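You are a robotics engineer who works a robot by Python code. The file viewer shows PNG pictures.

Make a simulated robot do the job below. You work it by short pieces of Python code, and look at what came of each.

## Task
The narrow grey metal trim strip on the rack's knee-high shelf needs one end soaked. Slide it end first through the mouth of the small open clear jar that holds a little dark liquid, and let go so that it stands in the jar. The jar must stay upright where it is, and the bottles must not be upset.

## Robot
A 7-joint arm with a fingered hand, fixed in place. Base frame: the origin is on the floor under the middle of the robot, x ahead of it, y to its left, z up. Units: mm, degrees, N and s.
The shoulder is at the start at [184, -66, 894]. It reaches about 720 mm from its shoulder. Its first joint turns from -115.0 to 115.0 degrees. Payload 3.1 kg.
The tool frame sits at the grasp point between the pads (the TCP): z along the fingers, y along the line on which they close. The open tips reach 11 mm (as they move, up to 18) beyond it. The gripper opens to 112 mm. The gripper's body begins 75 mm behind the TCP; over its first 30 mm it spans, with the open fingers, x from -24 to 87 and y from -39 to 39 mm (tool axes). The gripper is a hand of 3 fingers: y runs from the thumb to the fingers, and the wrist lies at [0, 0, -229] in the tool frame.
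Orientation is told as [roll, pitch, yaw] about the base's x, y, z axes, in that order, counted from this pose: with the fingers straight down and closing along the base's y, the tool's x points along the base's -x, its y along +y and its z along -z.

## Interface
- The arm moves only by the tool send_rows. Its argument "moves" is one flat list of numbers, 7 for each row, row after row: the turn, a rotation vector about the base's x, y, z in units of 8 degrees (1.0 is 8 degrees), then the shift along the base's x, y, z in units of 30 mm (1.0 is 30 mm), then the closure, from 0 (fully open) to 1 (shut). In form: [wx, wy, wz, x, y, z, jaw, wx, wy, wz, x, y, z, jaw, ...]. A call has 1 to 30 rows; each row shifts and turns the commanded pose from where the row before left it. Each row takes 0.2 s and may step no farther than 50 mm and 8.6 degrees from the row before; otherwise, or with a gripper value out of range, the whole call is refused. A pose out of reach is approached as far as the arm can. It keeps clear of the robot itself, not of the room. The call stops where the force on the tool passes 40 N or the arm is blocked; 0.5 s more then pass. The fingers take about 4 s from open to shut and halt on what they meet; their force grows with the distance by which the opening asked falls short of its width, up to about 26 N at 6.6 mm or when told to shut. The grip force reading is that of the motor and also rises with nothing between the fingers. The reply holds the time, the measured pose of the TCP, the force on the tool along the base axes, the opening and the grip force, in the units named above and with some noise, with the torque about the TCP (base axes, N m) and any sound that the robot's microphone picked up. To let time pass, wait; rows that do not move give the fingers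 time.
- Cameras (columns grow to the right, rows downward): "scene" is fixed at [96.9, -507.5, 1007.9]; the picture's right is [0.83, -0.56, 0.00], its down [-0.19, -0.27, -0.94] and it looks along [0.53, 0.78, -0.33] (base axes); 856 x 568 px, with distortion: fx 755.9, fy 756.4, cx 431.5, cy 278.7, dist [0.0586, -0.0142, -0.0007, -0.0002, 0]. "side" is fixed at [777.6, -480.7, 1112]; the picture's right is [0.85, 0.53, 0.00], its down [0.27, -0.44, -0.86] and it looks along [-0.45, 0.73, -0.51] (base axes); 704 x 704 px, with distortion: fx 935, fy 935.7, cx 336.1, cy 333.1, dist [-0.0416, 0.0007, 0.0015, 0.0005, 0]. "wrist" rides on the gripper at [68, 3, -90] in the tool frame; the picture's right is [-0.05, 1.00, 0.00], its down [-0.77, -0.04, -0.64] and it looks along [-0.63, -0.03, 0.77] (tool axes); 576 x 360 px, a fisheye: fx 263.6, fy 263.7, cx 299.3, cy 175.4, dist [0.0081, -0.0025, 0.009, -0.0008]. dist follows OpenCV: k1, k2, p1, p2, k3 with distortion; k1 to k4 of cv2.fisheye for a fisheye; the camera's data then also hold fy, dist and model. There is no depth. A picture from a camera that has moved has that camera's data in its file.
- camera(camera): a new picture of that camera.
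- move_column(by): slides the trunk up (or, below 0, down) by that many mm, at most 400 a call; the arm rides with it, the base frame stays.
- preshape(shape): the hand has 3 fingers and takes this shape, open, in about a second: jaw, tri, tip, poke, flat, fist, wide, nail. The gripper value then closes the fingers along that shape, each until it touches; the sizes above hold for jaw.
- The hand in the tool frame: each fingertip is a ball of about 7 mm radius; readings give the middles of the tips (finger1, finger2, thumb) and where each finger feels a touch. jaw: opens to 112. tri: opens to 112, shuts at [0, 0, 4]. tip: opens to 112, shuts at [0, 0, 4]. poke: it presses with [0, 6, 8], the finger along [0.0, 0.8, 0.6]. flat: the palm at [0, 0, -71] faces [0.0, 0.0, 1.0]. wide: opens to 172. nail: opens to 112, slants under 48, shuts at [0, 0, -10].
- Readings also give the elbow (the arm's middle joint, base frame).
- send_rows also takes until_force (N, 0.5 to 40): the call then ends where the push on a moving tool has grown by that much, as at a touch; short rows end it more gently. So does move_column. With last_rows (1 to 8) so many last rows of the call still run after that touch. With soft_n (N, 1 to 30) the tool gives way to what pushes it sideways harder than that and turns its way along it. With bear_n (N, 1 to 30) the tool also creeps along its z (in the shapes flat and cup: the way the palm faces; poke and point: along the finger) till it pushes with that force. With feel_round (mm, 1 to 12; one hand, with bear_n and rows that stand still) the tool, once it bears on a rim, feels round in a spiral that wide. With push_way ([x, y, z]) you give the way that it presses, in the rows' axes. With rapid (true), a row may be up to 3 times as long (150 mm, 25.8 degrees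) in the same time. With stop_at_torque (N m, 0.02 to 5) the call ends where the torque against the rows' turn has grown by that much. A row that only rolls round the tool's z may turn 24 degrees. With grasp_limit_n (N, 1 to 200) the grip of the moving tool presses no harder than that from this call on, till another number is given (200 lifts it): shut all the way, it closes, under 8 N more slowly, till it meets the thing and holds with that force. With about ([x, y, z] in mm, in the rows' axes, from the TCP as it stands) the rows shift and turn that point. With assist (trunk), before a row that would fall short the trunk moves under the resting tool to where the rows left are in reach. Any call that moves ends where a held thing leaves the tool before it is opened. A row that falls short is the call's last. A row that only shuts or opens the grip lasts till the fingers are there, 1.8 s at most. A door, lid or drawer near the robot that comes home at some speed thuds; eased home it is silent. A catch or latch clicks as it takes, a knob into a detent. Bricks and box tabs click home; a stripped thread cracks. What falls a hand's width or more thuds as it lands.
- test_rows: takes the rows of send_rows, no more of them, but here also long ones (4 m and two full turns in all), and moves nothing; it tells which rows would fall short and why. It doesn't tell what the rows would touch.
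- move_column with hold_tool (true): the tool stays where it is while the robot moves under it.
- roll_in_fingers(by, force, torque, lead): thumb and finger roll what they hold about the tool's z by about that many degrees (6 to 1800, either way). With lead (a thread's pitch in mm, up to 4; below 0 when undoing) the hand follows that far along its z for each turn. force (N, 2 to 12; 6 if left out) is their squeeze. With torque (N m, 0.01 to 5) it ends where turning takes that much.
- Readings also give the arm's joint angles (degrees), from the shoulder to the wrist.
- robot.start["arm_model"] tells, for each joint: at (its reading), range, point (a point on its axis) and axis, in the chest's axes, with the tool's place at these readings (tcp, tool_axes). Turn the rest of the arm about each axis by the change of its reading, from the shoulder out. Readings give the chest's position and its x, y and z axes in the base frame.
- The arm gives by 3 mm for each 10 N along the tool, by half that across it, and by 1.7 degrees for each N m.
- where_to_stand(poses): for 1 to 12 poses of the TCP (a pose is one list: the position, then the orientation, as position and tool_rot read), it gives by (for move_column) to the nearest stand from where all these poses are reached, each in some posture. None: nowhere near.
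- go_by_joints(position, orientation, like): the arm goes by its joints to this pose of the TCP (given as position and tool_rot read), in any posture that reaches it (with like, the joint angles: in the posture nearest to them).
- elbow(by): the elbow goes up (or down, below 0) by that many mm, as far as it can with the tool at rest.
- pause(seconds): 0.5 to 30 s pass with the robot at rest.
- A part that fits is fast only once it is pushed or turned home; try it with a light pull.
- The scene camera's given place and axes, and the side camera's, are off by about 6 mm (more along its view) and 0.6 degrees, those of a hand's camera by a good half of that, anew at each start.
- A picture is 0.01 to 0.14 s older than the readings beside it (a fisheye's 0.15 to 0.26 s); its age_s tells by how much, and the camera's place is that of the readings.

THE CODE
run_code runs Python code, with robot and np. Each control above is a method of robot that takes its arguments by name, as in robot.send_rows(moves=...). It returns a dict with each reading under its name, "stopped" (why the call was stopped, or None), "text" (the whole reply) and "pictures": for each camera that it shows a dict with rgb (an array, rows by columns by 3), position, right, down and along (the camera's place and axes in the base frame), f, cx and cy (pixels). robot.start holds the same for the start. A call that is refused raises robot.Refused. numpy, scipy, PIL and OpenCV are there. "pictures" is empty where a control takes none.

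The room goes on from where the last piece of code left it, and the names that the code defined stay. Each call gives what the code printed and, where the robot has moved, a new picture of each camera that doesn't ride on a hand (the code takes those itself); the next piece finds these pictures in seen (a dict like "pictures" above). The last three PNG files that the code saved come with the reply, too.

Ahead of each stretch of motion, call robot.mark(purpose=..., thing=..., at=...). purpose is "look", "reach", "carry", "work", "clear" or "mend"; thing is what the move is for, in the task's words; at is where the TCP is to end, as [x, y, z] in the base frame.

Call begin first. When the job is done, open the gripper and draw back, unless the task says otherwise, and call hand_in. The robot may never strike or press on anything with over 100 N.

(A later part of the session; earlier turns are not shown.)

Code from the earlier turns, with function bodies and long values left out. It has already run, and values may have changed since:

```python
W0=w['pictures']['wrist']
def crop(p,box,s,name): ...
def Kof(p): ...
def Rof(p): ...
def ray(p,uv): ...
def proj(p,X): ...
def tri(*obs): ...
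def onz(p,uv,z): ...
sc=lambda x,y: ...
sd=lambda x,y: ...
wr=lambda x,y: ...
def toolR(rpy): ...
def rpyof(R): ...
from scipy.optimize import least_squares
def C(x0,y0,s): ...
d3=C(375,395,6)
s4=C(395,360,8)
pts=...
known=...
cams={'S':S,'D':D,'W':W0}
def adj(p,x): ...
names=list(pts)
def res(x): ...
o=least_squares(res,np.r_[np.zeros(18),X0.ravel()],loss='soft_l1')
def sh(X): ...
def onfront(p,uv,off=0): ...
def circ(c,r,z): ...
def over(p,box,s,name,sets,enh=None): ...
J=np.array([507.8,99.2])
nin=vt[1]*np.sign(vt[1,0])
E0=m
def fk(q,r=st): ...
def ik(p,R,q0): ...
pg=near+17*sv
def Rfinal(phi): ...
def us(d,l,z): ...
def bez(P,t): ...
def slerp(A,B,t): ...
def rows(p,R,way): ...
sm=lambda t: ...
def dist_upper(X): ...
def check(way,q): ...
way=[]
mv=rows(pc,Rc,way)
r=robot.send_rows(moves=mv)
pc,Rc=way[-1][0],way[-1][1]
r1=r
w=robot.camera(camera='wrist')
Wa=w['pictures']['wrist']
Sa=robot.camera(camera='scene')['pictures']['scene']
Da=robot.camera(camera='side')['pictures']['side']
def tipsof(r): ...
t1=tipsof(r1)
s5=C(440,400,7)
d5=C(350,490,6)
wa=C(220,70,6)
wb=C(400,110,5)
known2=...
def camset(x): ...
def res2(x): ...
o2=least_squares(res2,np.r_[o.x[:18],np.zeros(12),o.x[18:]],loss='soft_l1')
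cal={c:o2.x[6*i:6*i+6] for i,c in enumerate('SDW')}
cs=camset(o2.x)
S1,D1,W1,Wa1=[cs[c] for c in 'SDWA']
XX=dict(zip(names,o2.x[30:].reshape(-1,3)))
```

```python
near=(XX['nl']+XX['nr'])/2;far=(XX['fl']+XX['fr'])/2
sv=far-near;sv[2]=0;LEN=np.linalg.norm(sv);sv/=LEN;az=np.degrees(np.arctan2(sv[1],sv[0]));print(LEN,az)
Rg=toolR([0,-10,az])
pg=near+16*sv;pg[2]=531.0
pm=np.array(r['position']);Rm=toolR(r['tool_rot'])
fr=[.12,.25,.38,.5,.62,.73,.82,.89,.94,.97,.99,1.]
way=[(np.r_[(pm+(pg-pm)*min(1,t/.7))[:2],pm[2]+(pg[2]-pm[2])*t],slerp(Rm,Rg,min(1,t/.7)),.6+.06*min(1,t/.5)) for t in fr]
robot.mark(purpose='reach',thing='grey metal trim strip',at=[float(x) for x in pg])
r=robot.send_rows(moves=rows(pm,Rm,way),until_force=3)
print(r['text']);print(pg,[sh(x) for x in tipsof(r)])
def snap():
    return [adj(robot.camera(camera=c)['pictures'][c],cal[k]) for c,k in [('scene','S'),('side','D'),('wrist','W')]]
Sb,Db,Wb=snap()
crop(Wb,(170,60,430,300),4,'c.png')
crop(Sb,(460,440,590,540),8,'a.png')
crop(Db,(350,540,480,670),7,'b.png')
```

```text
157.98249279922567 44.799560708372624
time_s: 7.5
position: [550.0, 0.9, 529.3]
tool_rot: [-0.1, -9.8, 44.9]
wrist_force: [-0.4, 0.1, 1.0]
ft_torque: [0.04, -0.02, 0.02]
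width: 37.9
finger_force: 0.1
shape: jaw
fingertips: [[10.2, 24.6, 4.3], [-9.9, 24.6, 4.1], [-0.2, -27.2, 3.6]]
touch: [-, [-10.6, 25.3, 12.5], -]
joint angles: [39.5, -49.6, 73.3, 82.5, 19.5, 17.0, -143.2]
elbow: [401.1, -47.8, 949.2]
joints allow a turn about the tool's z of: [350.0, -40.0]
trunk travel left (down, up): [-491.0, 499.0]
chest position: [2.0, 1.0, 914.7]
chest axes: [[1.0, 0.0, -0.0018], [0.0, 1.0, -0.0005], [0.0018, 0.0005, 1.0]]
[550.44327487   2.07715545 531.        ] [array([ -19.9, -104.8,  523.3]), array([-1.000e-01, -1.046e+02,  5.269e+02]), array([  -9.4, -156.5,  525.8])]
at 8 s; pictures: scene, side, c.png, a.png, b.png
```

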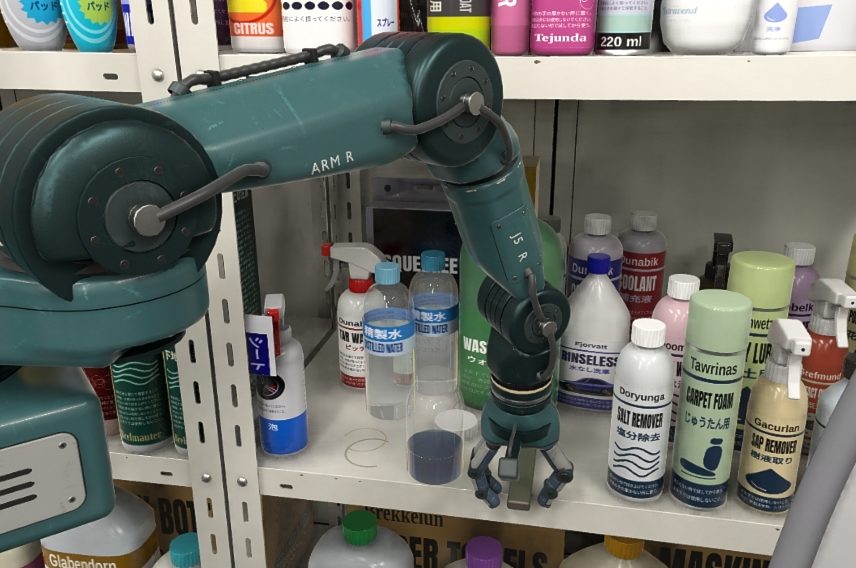

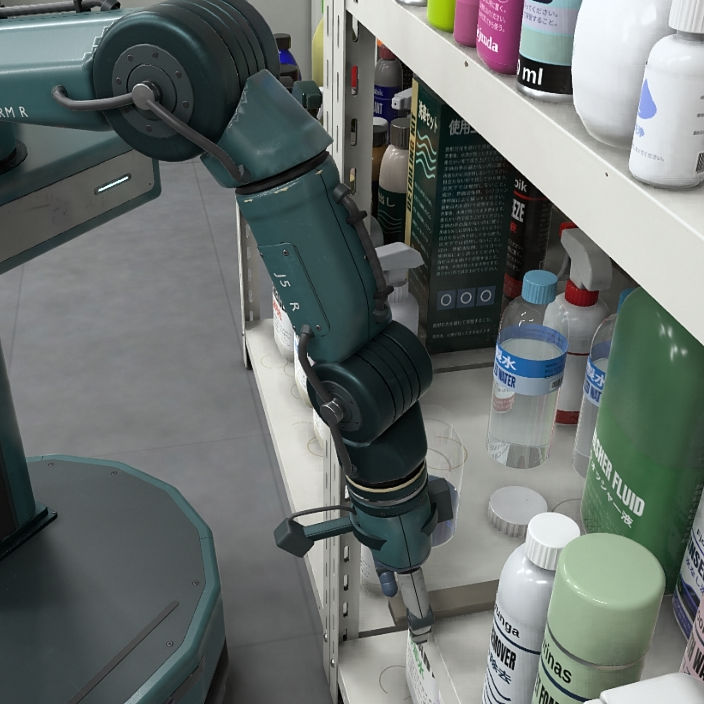

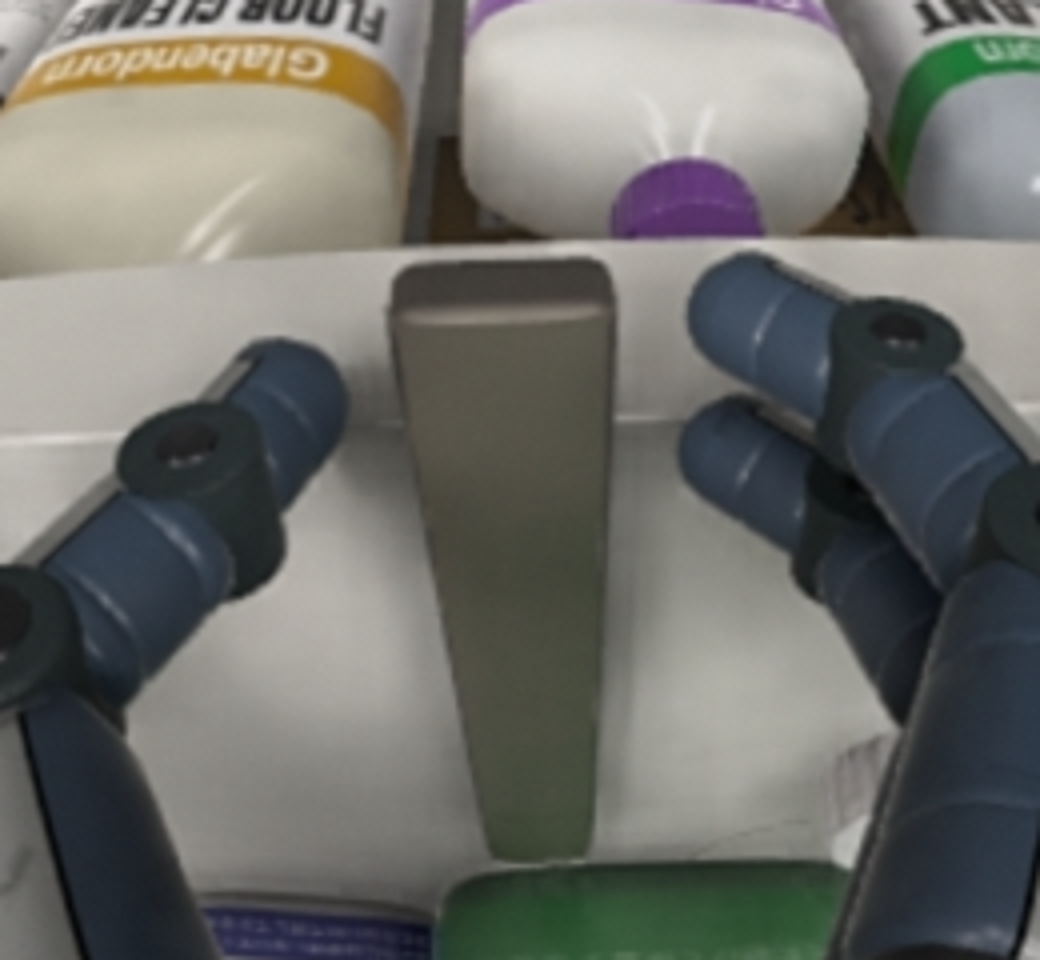

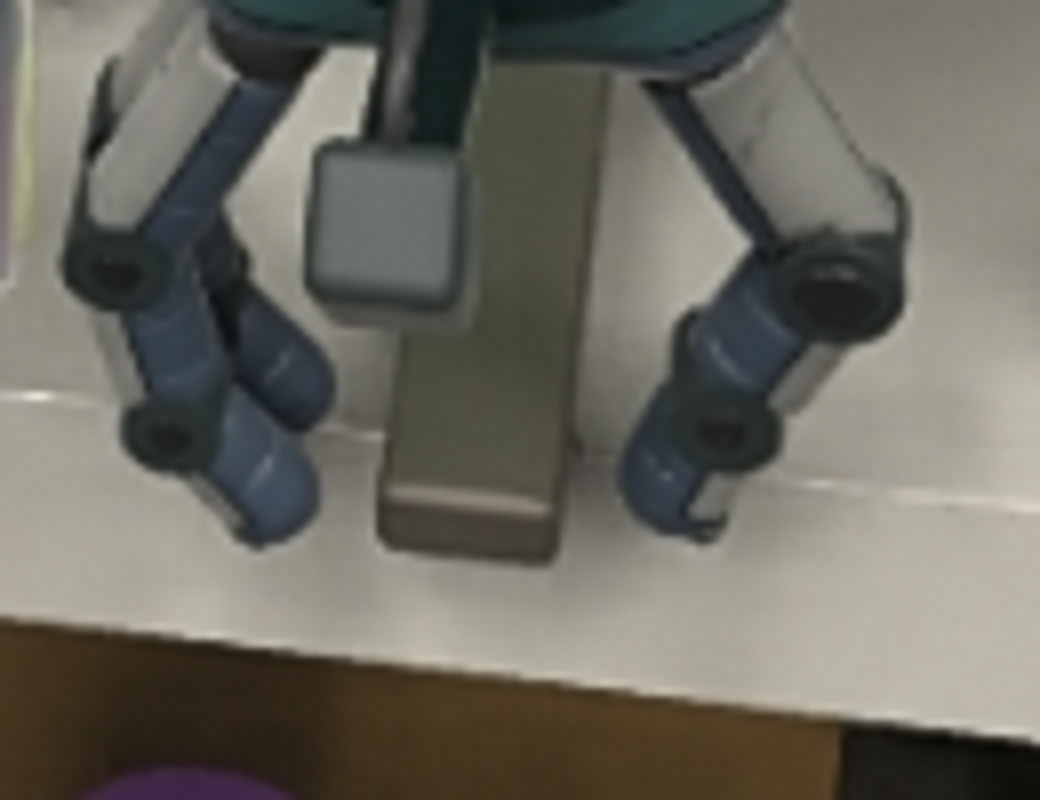

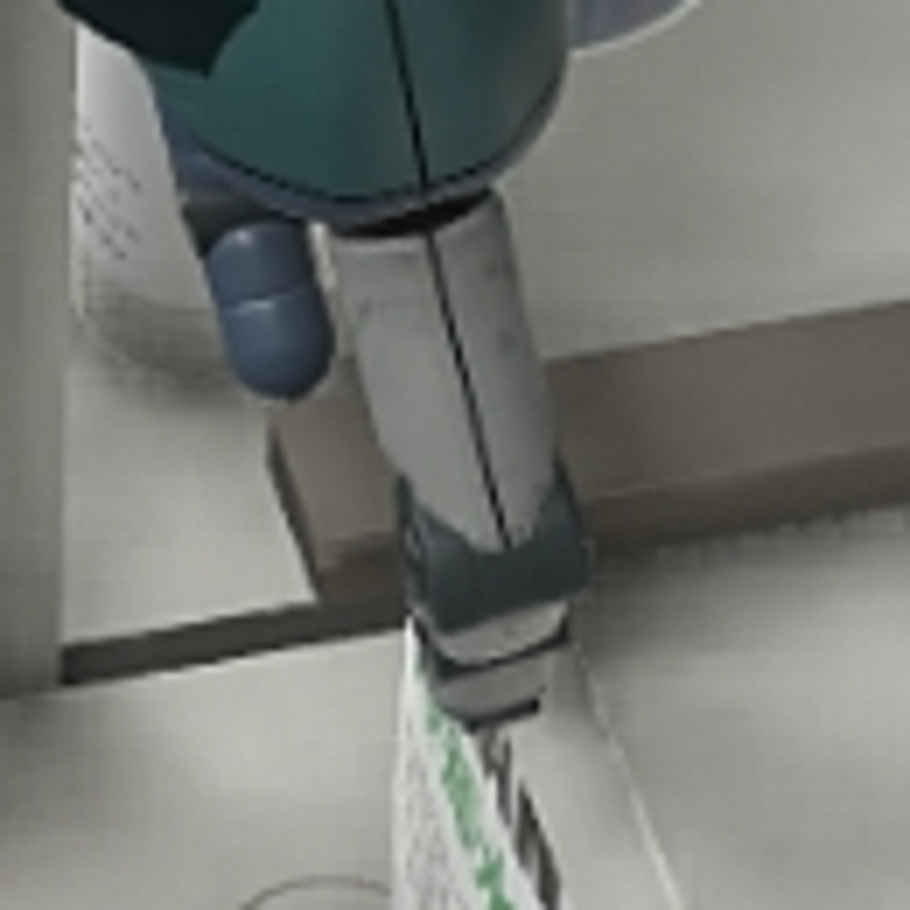

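```python
r=robot.send_rows(moves=[0,0,0,0,0,0,.75, 0,0,0,0,0,0,1])
print(r['text']);print([sh(x) for x in tipsof(r)])
rg=r
Sb,Db,Wb=snap()
crop(Wb,(170,60,430,300),4,'c.png')
crop(Sb,(460,440,590,540),8,'a.png')
crop(Db,(350,540,480,670),7,'b.png')
```

```text
time_s: 8.6
position: [550.0, 0.8, 529.2]
tool_rot: [-0.1, -9.8, 44.9]
wrist_force: [0.0, -0.3, -0.2]
mean force: [-0.09, 0.2, 0.1]
ft_torque: [0.02, 0.02, 0.03]
width: 24.7
finger_force: 26.2
shape: jaw
fingertips: [[9.2, 16.3, 3.1], [-9.9, 17.4, 3.9], [0.2, -15.0, 0.7]]
touch: [[10.1, 12.6, 2.8], [-10.4, 12.9, 3.2], [0.3, -10.8, 0.9]]
joint angles: [39.6, -49.7, 73.4, 82.5, 19.6, 16.9, -143.2]
elbow: [399.2, -49.6, 950.9]
joints allow a turn about the tool's z of: [350.0, -40.0]
trunk travel left (down, up): [-491.0, 499.0]
chest position: [2.0, 1.0, 914.7]
chest axes: [[1.0, 0.0, -0.0019], [0.0, 1.0, -0.0005], [0.0019, 0.0005, 1.0]]
[array([ -19.1, -113.1,  524.6]), array([-2.000e-01, -1.119e+02,  5.270e+02]), array([ -10.5, -144.4,  528.5])]
at 9 s; pictures: scene, side, c.png, a.png, b.png
```

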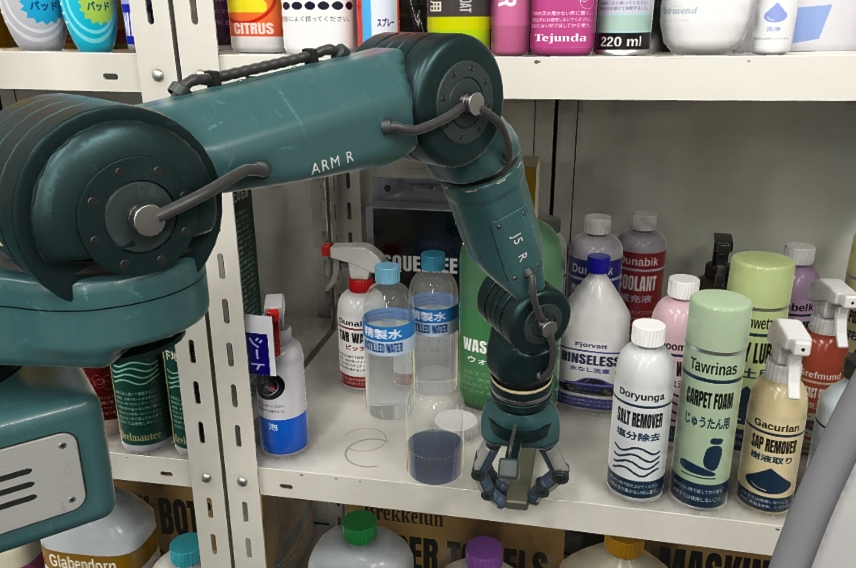

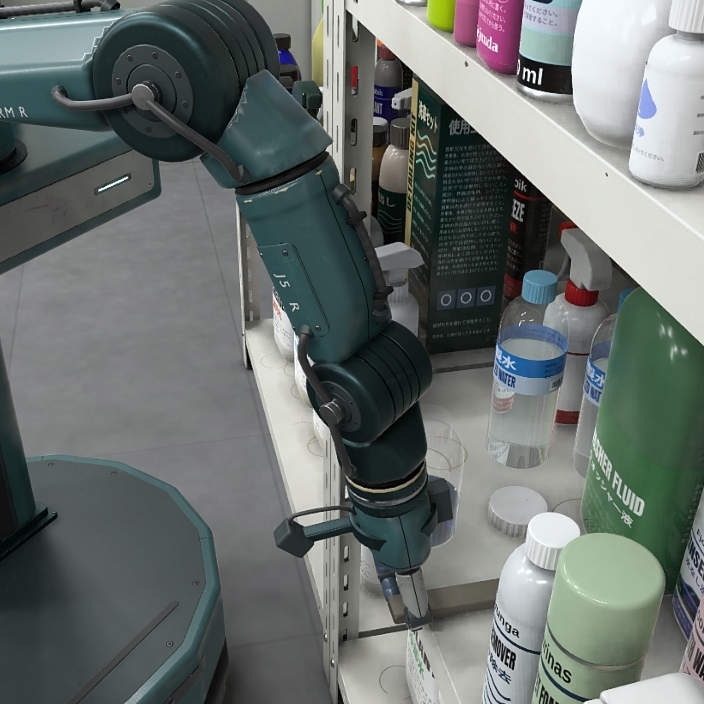

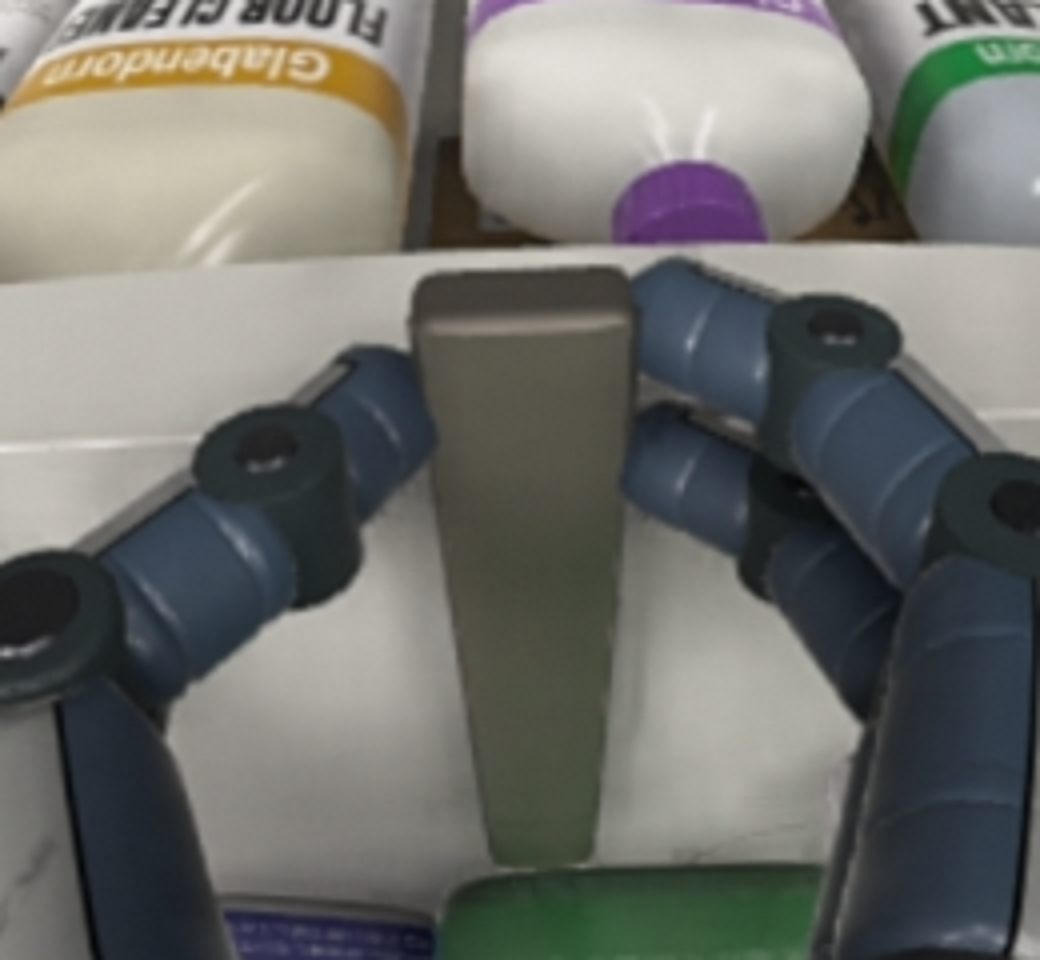

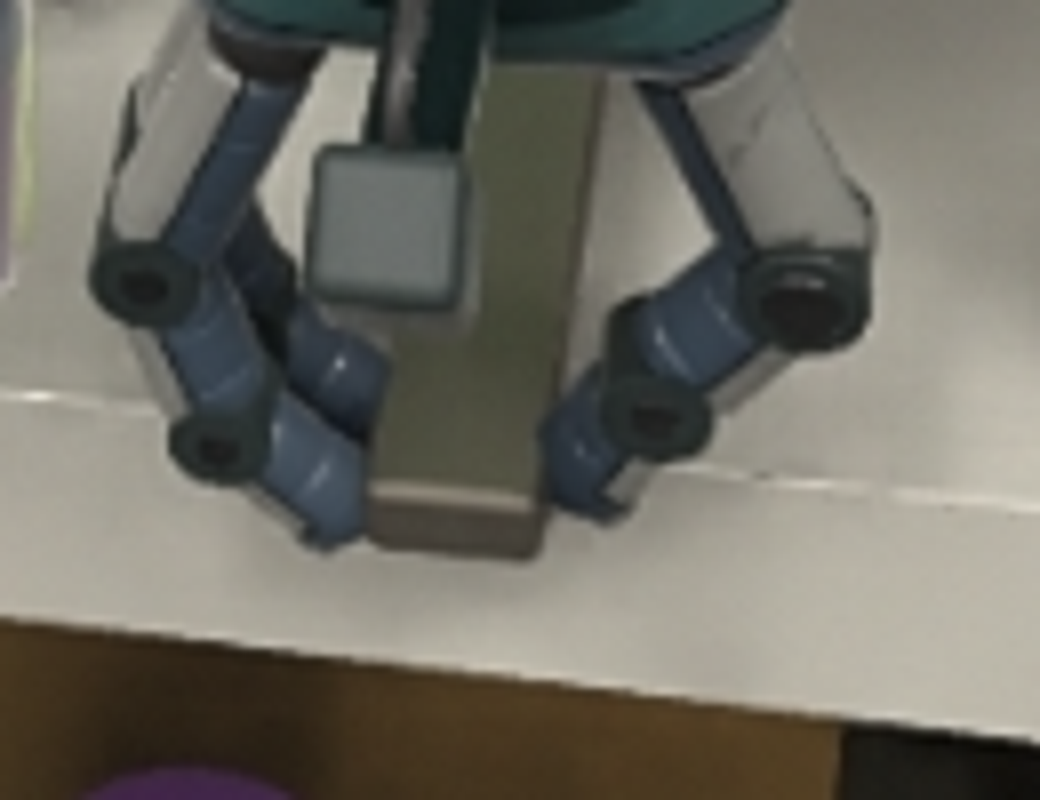

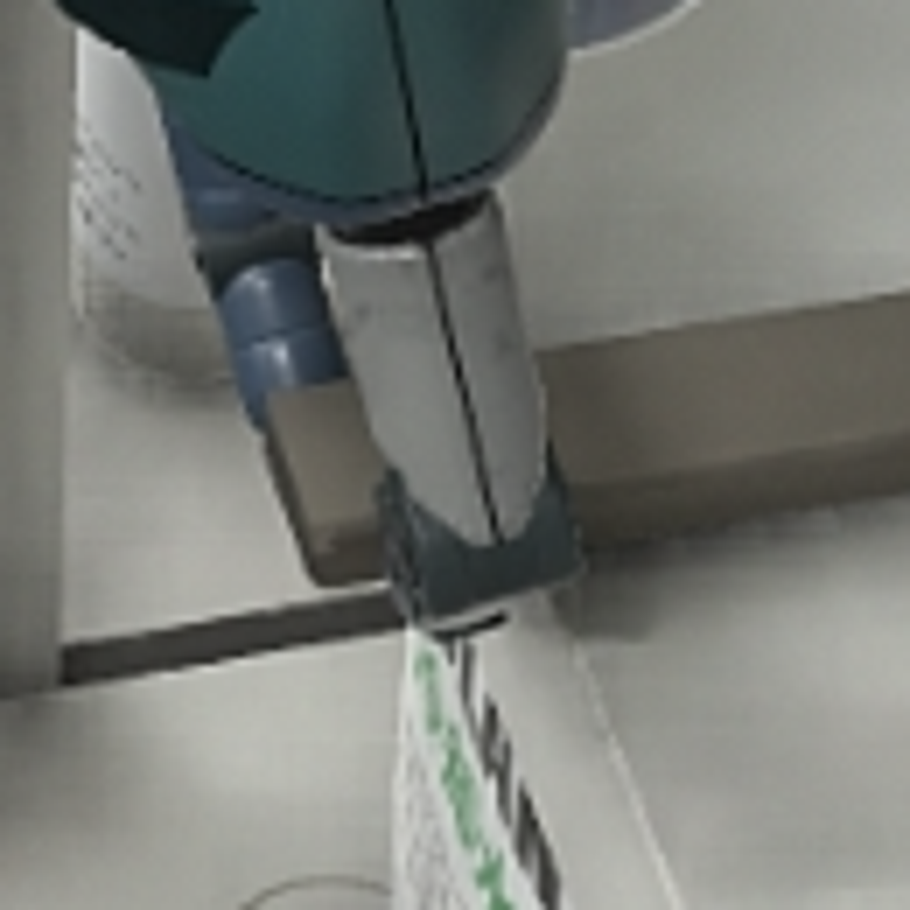

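```python
JM=np.array([510.0,98.8,641.6])
robot.mark(purpose='carry',thing='grey metal trim strip',at=[510.,96.,800.])
mv=[]
for dz in [3,6,8,9,9]: mv+=[0,0,0,0,0,dz/30,1]
r=robot.send_rows(moves=mv)
print(r['text'])
Sc,Dc,Wc=snap()
crop(Wc,(170,60,430,300),4,'c.png')
crop(Sc,(460,380,590,520),7,'a.png')
crop(Dc,(350,500,530,650),6,'b.png')
```

```text
time_s: 10.0
position: [550.2, 0.4, 565.3]
tool_rot: [0.1, -10.1, 45.0]
wrist_force: [0.4, 0.5, -1.6]
ft_torque: [-0.07, 0.06, 0.01]
width: 23.6
finger_force: 26.2
shape: jaw
fingertips: [[9.2, 16.3, 3.1], [-9.9, 17.4, 3.9], [0.2, -15.0, 0.7]]
touch: [[9.8, 12.8, 2.5], [-10.4, 13.2, 4.0], [0.2, -10.6, 1.9]]
joint angles: [40.6, -50.8, 65.9, 87.5, 17.9, 19.1, -141.3]
elbow: [392.7, -50.9, 978.5]
joints allow a turn about the tool's z of: [350.0, -40.0]
trunk travel left (down, up): [-491.0, 499.0]
chest position: [2.0, 1.0, 914.6]
chest axes: [[1.0, 0.0, -0.0019], [0.0, 1.0, -0.0005], [0.0019, 0.0005, 1.0]]
at 10 s; pictures: scene, side, c.png, a.png, b.png
```

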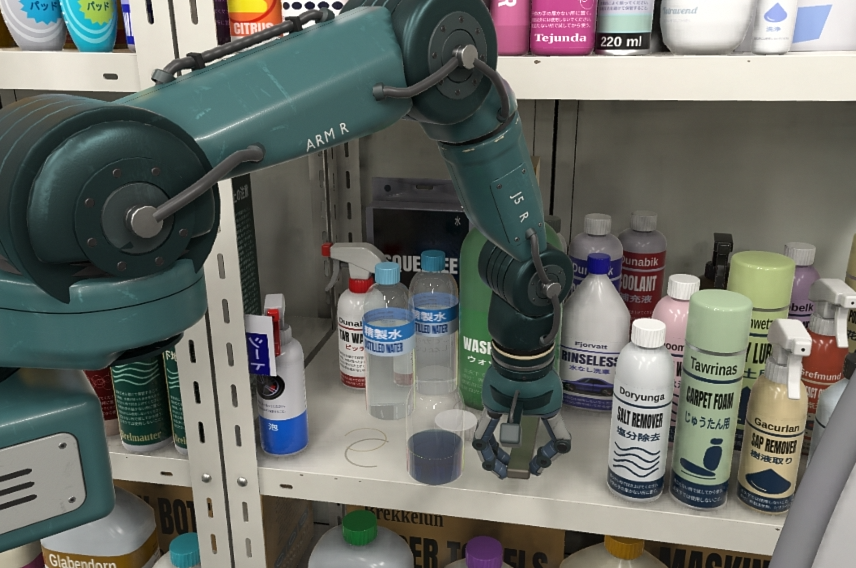

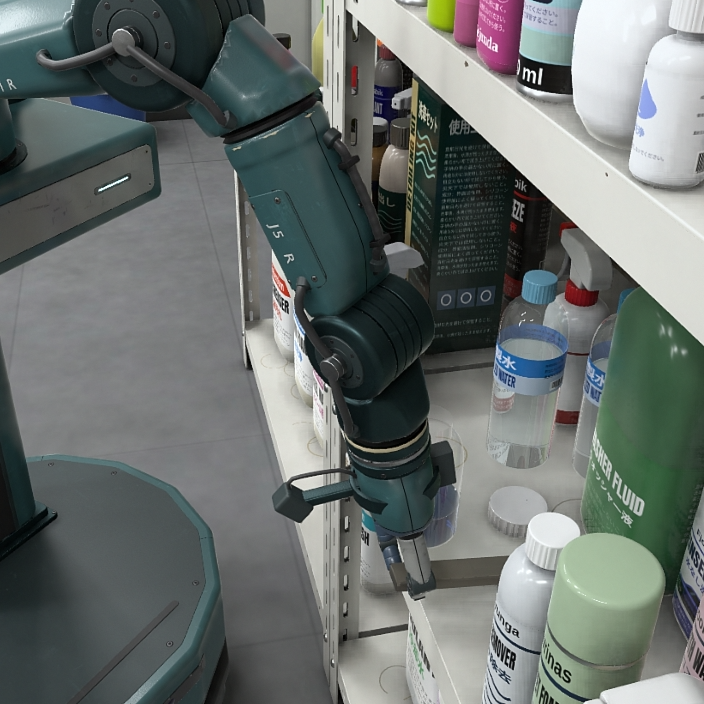

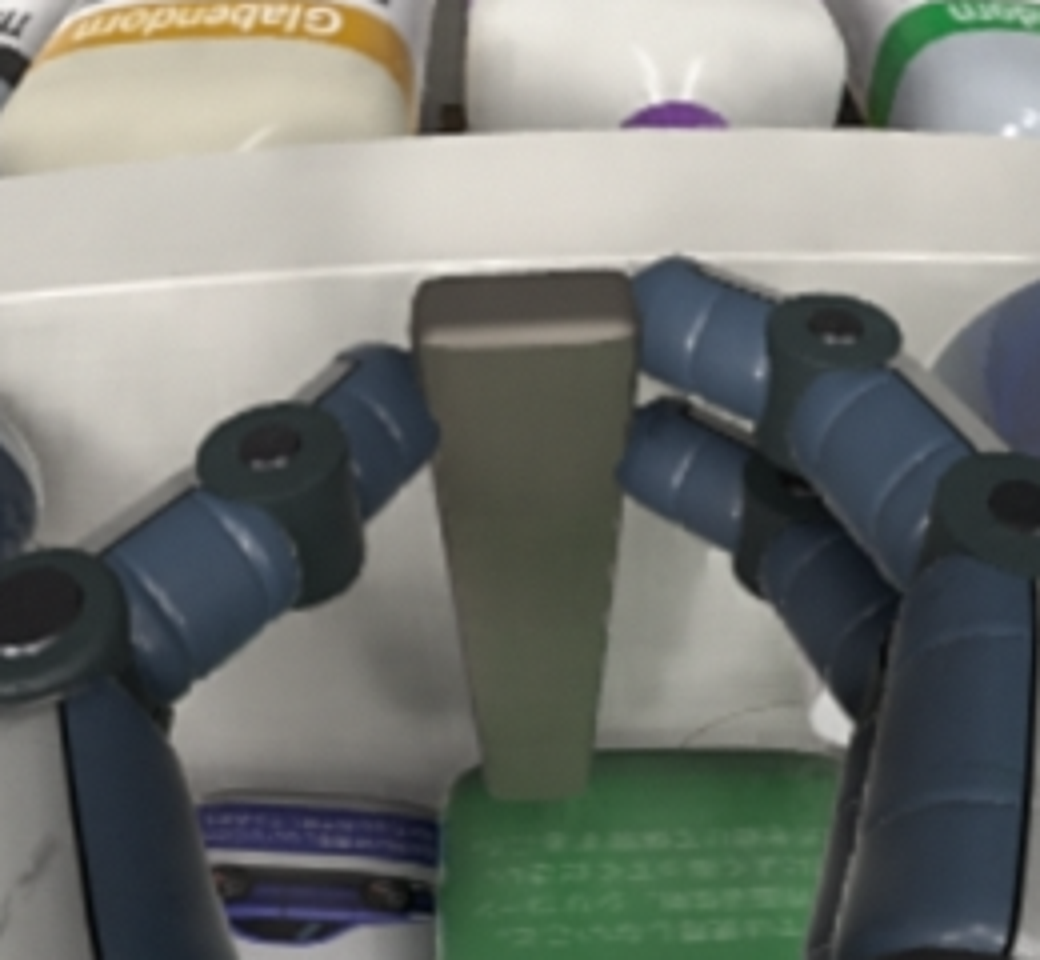

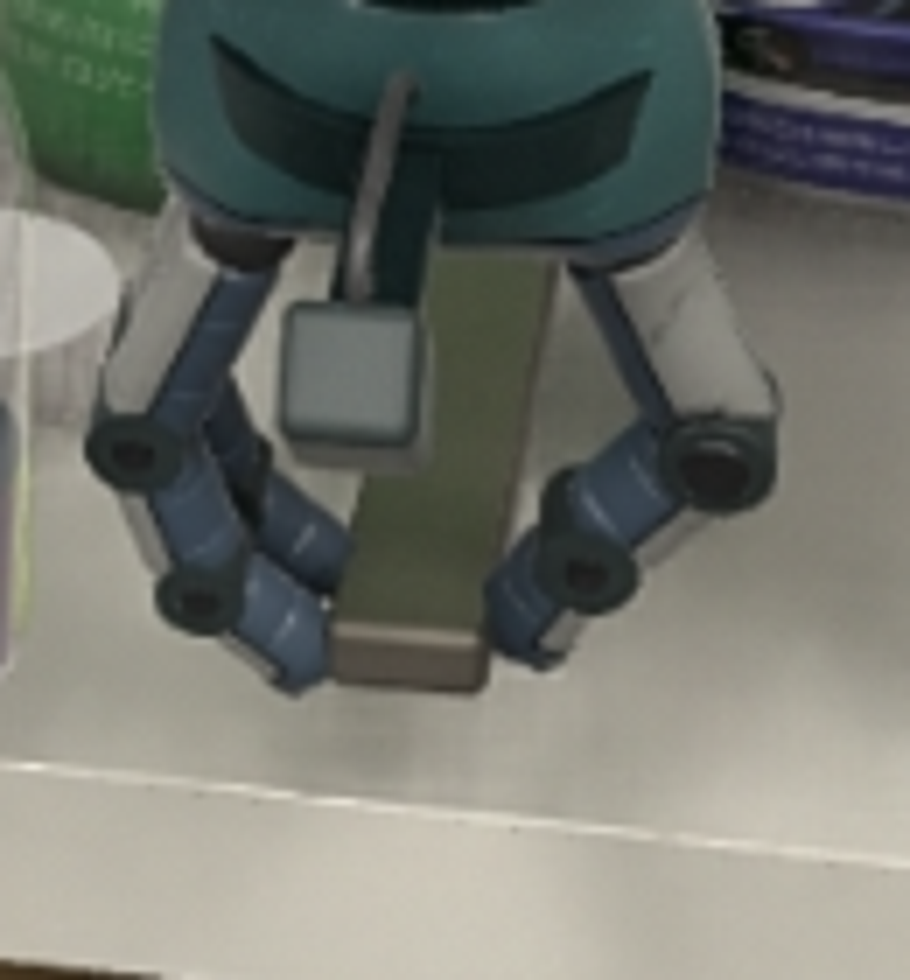

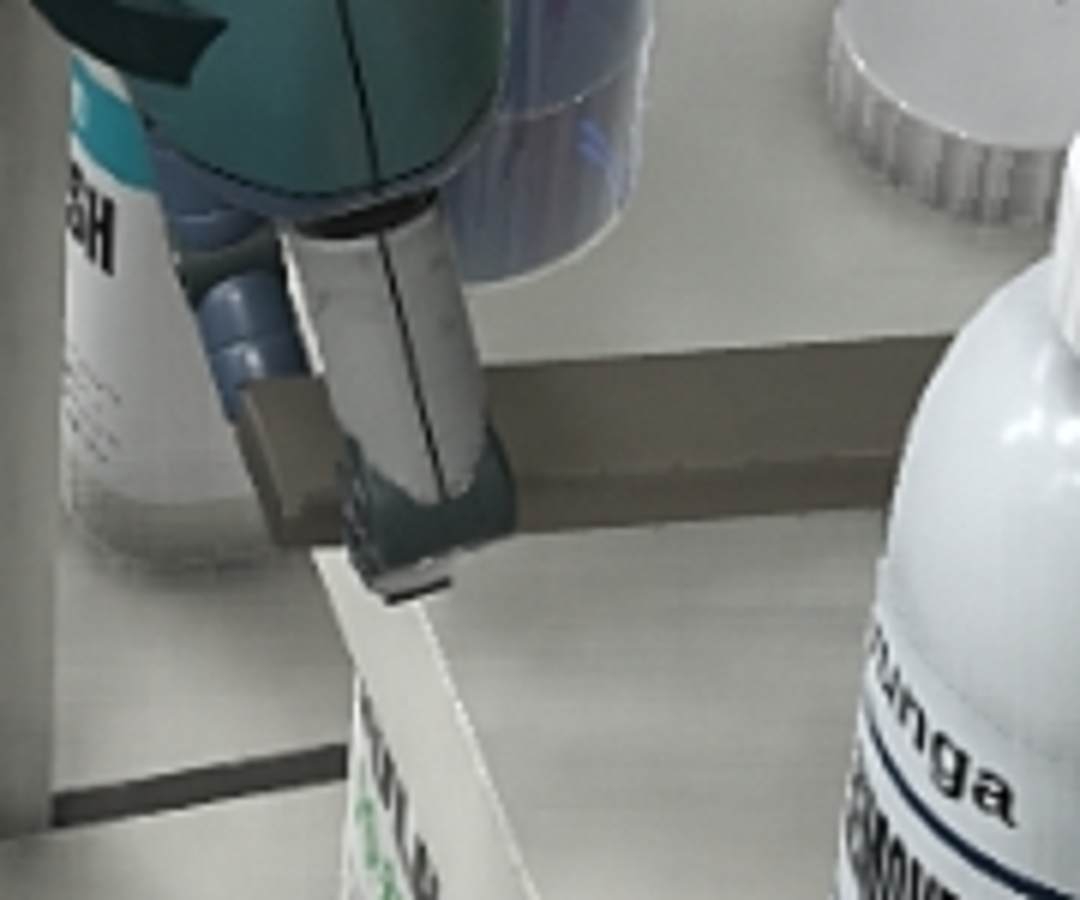

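```python
def farend(W):
    a=W['rgb'][245:285,299:309].astype(float).mean(1);g=a[:,1]-a[:,0];return g.round()
print(farend(Wc))
r=robot.pause(seconds=0.6);print(r['text'])
Sd,Dd,Wd=snap()
print(farend(Wd))
crop(Wd,(170,60,430,300),4,'c.png')
crop(Dd,(350,500,530,650),6,'b.png')
```

```text
[ 7.  7.  7.  7.  7.  8.  8.  8.  9.  9.  9. 10. 11. 12. 17. 23. 29. 32.
 33. 34. 34. 35. 35. 35. 34. 34. 36. 37. 39. 39. 39. 39. 40. 40. 40. 41.
 43. 44. 44. 43.]
time_s: 10.6
position: [550.3, 0.3, 565.1]
tool_rot: [0.1, -10.1, 45.0]
wrist_force: [0.1, 0.3, -1.6]
mean force: [0.12, -0.03, -1.03]
ft_torque: [-0.03, 0.03, 0.0]
width: 23.6
finger_force: 26.0
shape: jaw
fingertips: [[9.2, 16.3, 3.1], [-9.9, 17.4, 3.9], [0.2, -15.0, 0.7]]
touch: [[9.3, 12.6, 2.0], [-10.2, 13.5, 3.9], [-0.1, -10.5, 1.7]]
joint angles: [40.6, -50.8, 65.9, 87.4, 17.9, 19.1, -141.3]
elbow: [392.7, -50.9, 978.5]
trunk travel left (down, up): [-491.0, 499.0]
chest position: [2.1, 1.0, 914.6]
chest axes: [[1.0, 0.0, -0.002], [0.0, 1.0, -0.0005], [0.002, 0.0005, 1.0]]
[ 7.  6.  6.  7.  7.  8.  8.  8.  9.  9.  9.  9.  9. 10. 14. 21. 27. 30.
 31. 32. 32. 32. 32. 32. 33. 33. 34. 34. 34. 35. 35. 37. 38. 39. 40. 40.
 40. 40. 39. 39.]
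at 11 s; pictures: scene, side, c.png, b.png
```

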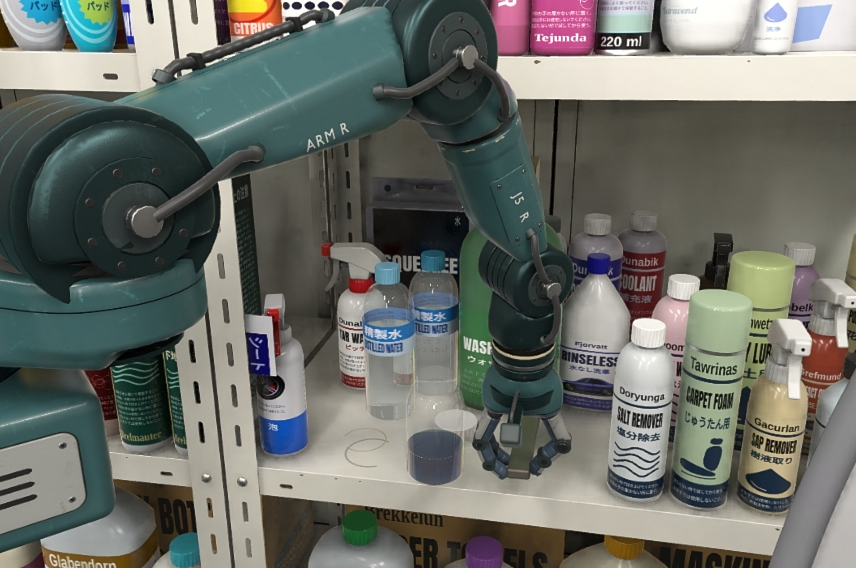

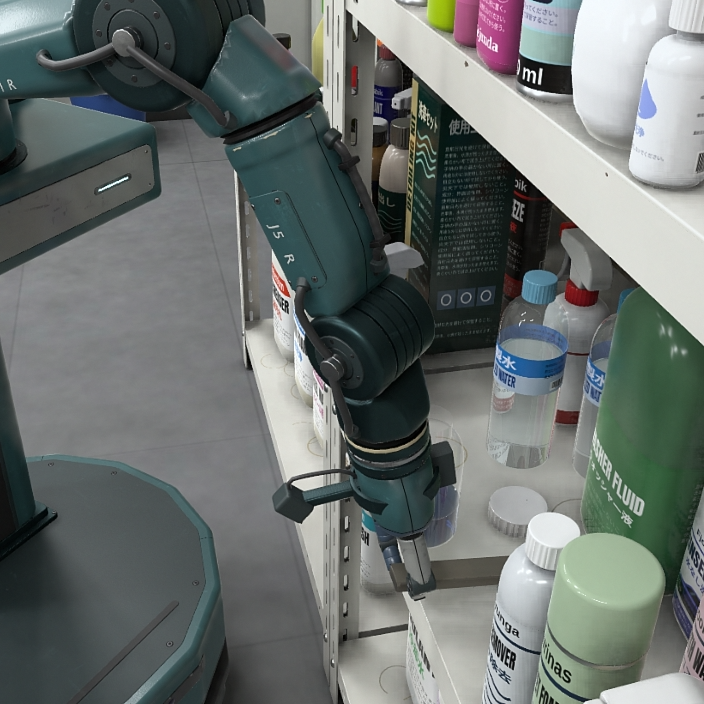

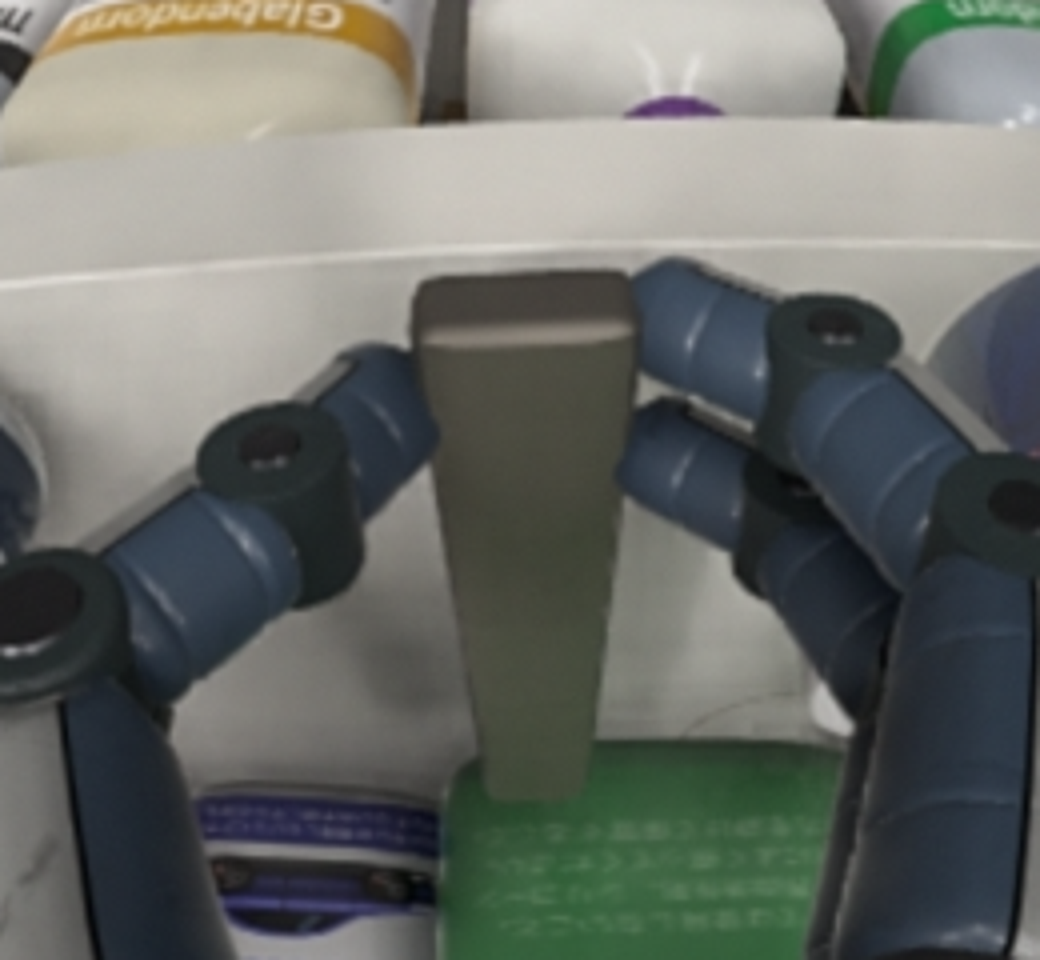

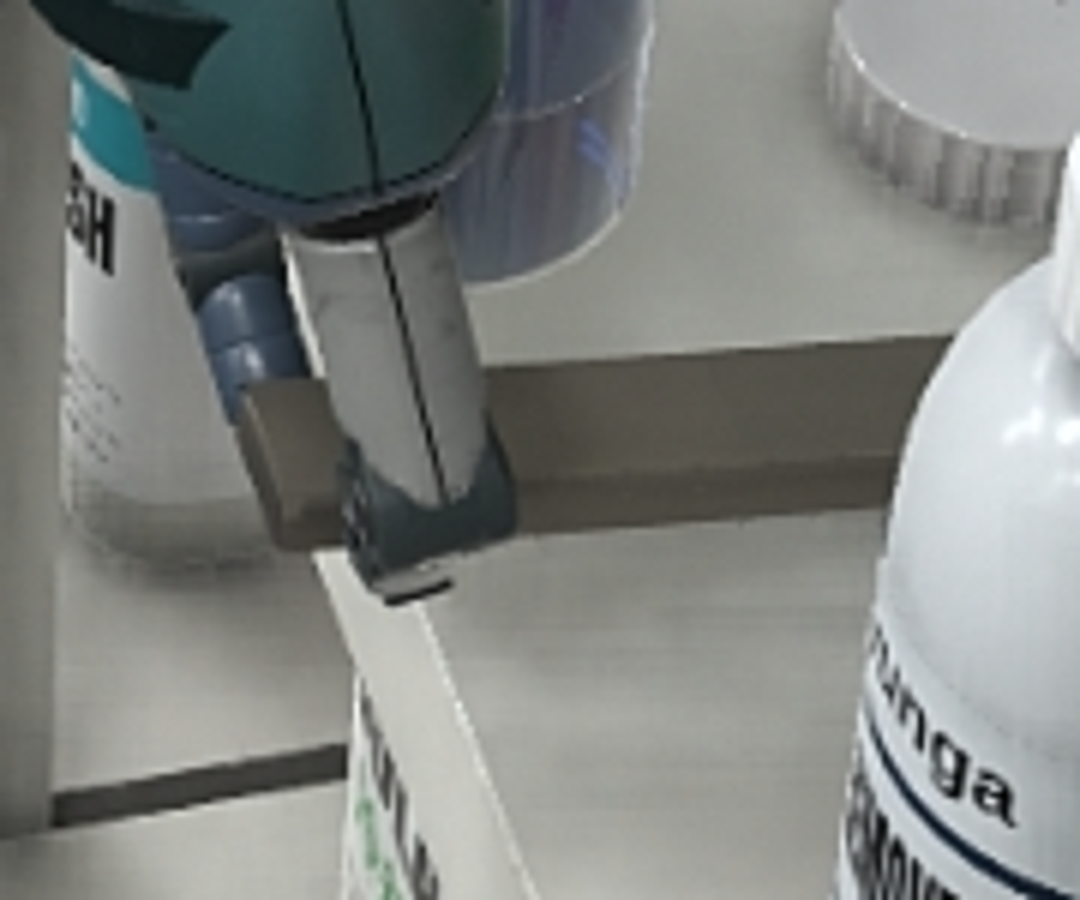

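```python
pG=np.array(rg['position']);RG=toolR(rg['tool_rot'])
nT=RG.T@(np.r_[near[:2],525.3]-pG);fT=RG.T@(np.r_[far[:2],525.3]-pG);nT[1]=1.2;fT[1]=1.0
print(nT,fT)
sT=(fT-nT)/np.linalg.norm(fT-nT)
def Rfin(phi,sT):
    h=np.array([np.cos(np.radians(phi)),np.sin(np.radians(phi)),0]);dz=np.array([0,0,-1.])
    zt=np.array([0,0,1.]);zt=zt-sT*(zt@sT);zt/=np.linalg.norm(zt)
    return np.c_[dz,h,np.cross(dz,h)]@np.c_[sT,zt,np.cross(sT,zt)].T
Rf=Rfin(88,sT)
pf=JM+[0,0,25]-Rf@fT;print(pf,rpyof(Rf))
obs={'salt':(XX['salt'][:2],31,713),'can':(np.array([712,-97.]),35,752),'pink':(XX['pink'][:2],32,722),'jar':(JM[:2],32,642),'wash1':(us(206,-70,0)[:2],45,796),'wash2':(us(206,-120,0)[:2],45,796),'water':(XX['water'][:2],34,719)}
def clr(Ps):
    out={}
    for k,(c,rr,top) in obs.items():
        out[k]=np.min(np.hypot(np.maximum(np.linalg.norm(Ps[:,:2]-c,axis=1)-rr,0),np.maximum(Ps[:,2]-top,0)))
    d=(Ps[:,:2]-E0)@nin
    out['shelf']=np.min(np.hypot(np.minimum(d,0),np.maximum(Ps[:,2]-520.3,0)))
    out['upper']=np.min(np.hypot(np.minimum(d,0),np.maximum(933-Ps[:,2],0)))
    k=min(out,key=out.get);return k,round(out[k])
stripP=np.array([nT+(f-nT)*t+[0,y,z] for f in (fT,fT+[3,0,18]) for t in np.linspace(0,1,9) for y in (-12,12) for z in (-5,5)])
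handP=np.array([[x,y,z] for x in (-24,24) for y in (-50,0,50) for z in (0,-40,-80,-116)]+[[90,y,z] for y in (-12,15) for z in (-80,-115)]+[[-50,0,-110]])
pm=np.array(r['position']);Rm=toolR(r['tool_rot'])
N=30;way=[]
for i in range(1,N+1):
    u=i/N;t=.75*sm(u)+.25*u
    p=bez([pm,us(-45,-130,680),us(-65,-115,825),pf],t)
    v=min(max((u-.08)/.9,0),1);a=.6*sm(v)+.4*v
    way.append((p,slerp(Rm,Rf,a),1))
q=np.array(r['joint angles'])
for wv in way:
    p,R,_=wv;print('tip',sh(p+R@fT),clr(p+stripP@R.T),clr(p+handP@R.T),end=' | ');q=check([wv],q)
mv=rows(pm,Rm,way)
print(robot.test_rows(moves=mv)['text'])
```

```text
[15.23255888  1.2         1.32554834] [-140.44439815    1.           28.2160704 ]
[508.68420831  94.94434067 809.7962925 ] [  0.42613321  80.1995761  -91.56755621]
tip [ 131.5 -127.6  565.7] ('shelf', 22) ('jar', 20) | [ -11.7 -129.9  568.8] [  41.  -51.   66.   87.   18.   20. -142.] 0.0 upper 102
tip [ 129.9 -127.6  571. ] ('shelf', 28) ('jar', 20) | [ -13.3 -129.9  574.2] [  41.  -51.   64.   88.   18.   20. -141.] 0.0 upper 102
tip [ 127.9 -130.   577. ] ('wash2', 32) ('jar', 21) | [ -15.3 -129.8  581.1] [  41.  -50.   63.   89.   18.   22. -141.] 0.0 upper 100
tip [ 125.5 -134.7  583.2] ('wash2', 34) ('jar', 22) | [ -17.6 -129.7  589.5] [  41.  -49.   62.   88.   18.   25. -139.] 0.0 upper 98
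tip [ 122.4 -140.4  590.1] ('wash2', 37) ('jar', 23) | [ -20.1 -129.5  599.3] [  40.  -47.   61.   88.   18.   29. -137.] 0.0 upper 95
tip [ 118.7 -146.6  597.5] ('wash2', 41) ('jar', 25) | [ -22.9 -129.1  610.3] [  39.  -45.   60.   86.   18.   34. -135.] 0.0 upper 92
tip [ 114.3 -153.2  605.2] ('wash2', 46) ('jar', 27) | [ -25.8 -128.6  622.4] [  39.  -43.   59.   85.   19.   40. -133.] 0.0 upper 88
tip [ 109.2 -159.9  613. ] ('wash2', 52) ('jar', 29) | [ -28.6 -127.8  635.5] [  38.  -41.   58.   83.   20.   45. -130.] 0.0 upper 84
tip [ 103.3 -166.3  620.6] ('salt', 53) ('jar', 38) | [ -31.4 -126.8  649.3] [  37.  -38.   57.   81.   20.   52. -127.] 0.0 upper 80
tip [  96.7 -172.2  628. ] ('salt', 48) ('jar', 50) | [ -33.9 -125.4  663.7] [  36.  -35.   57.   78.   21.   58. -123.] 0.0 upper 76
tip [  89.5 -177.2  635. ] ('salt', 42) ('salt', 64) | [ -36.  -123.7  678.5] [  35.  -33.   57.   76.   23.   64. -120.] 0.0 upper 73
tip [  81.7 -181.   641.4] ('salt', 36) ('salt', 72) | [ -37.8 -121.5  693.4] [  34.  -30.   57.   73.   24.   70. -116.] 0.0 upper 72
tip [  73.6 -183.3  647.2] ('salt', 30) ('salt', 81) | [ -39.  -118.9  708.1] [  33.  -27.   57.   71.   26.   76. -112.] 0.0 upper 72
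tip [  65.3 -183.8  652.4] ('salt', 27) ('salt', 87) | [ -39.5 -115.9  722.5] [  32.  -25.   58.   68.   28.   81. -107.] 0.0 upper 75
tip [  57.  -182.4  656.8] ('salt', 27) ('upper', 83) | [ -39.3 -112.3  736.2] [  32.  -23.   58.   67.   31.   86. -102.] 0.0 upper 79
tip [  49.1 -179.   660.5] ('salt', 31) ('upper', 74) | [ -38.3 -108.2  749.2] [ 31. -21.  58.  66.  34.  89. -97.] 0.0 upper 85
tip [  41.6 -173.5  663.5] ('salt', 38) ('upper', 67) | [ -36.5 -103.6  761.1] [ 31. -19.  58.  67.  37.  92. -93.] 0.0 upper 92
tip [  34.9 -166.   665.9] ('salt', 47) ('upper', 62) | [-33.9 -98.5 771.9] [ 31. -18.  58.  68.  40.  94. -88.] 0.0 upper 98
tip [  29.2 -156.6  667.8] ('salt', 56) ('upper', 59) | [-30.4 -93.  781.4] [ 31. -17.  57.  70.  44.  94. -84.] 0.0 upper 104
tip [  24.6 -145.7  669. ] ('jar', 62) ('upper', 57) | [-26.2 -87.  789.5] [ 31. -17.  56.  73.  47.  94. -80.] 0.0 upper 108
tip [  21.2 -133.4  669.8] ('jar', 50) ('upper', 57) | [-21.3 -80.8 796.1] [ 31. -16.  55.  77.  51.  94. -77.] 0.0 upper 111
tip [  19.1 -120.1  670.2] ('jar', 38) ('upper', 56) | [-15.8 -74.4 801.4] [ 31. -16.  54.  81.  54.  93. -74.] 0.0 upper 112
tip [  18.2 -106.4  670.3] ('jar', 28) ('upper', 49) | [ -9.8 -67.9 805.4] [ 30. -16.  53.  85.  58.  92. -72.] 0.0 upper 113
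tip [ 18.3 -92.5 670. ] ('jar', 22) ('upper', 42) | [ -3.7 -61.5 808.2] [ 30. -16.  52.  90.  61.  90. -70.] 0.0 upper 112
tip [ 19.4 -78.8 669.6] ('jar', 22) ('upper', 35) | [  2.5 -55.3 809.9] [ 30. -16.  51.  94.  65.  89. -68.] 0.0 upper 112
tip [ 21.1 -66.  669. ] ('jar', 23) ('upper', 30) | [  8.6 -49.4 810.7] [ 30. -16.  51.  97.  68.  88. -67.] 0.0 upper 112
tip [ 23.2 -54.2 668.3] ('jar', 23) ('upper', 27) | [ 14.2 -44.1 810.9] [ 29. -16.  50. 101.  71.  87. -67.] 0.0 upper 113
tip [ 25.4 -44.  667.6] ('jar', 24) ('upper', 24) | [ 19.1 -39.6 810.7] [ 29. -16.  50. 103.  74.  86. -66.] 0.0 upper 114
tip [ 27.4 -35.6 667. ] ('jar', 24) ('upper', 24) | [ 23.1 -35.9 810.2] [ 28. -16.  49. 106.  76.  85. -66.] 0.0 upper 115
tip [ 29.7 -31.4 666.6] ('jar', 24) ('upper', 23) | [ 26.  -33.3 809.8] [ 28. -16.  49. 106.  77.  85. -66.] 0.0 upper 115
every row is in reach
fingertips at the last pose, as now bent (base frame): [[526.0, 101.0, 819.0], [526.0, 98.0, 800.0], [494.0, 98.0, 810.0]]
at 11 s; pictures: scene, side
```

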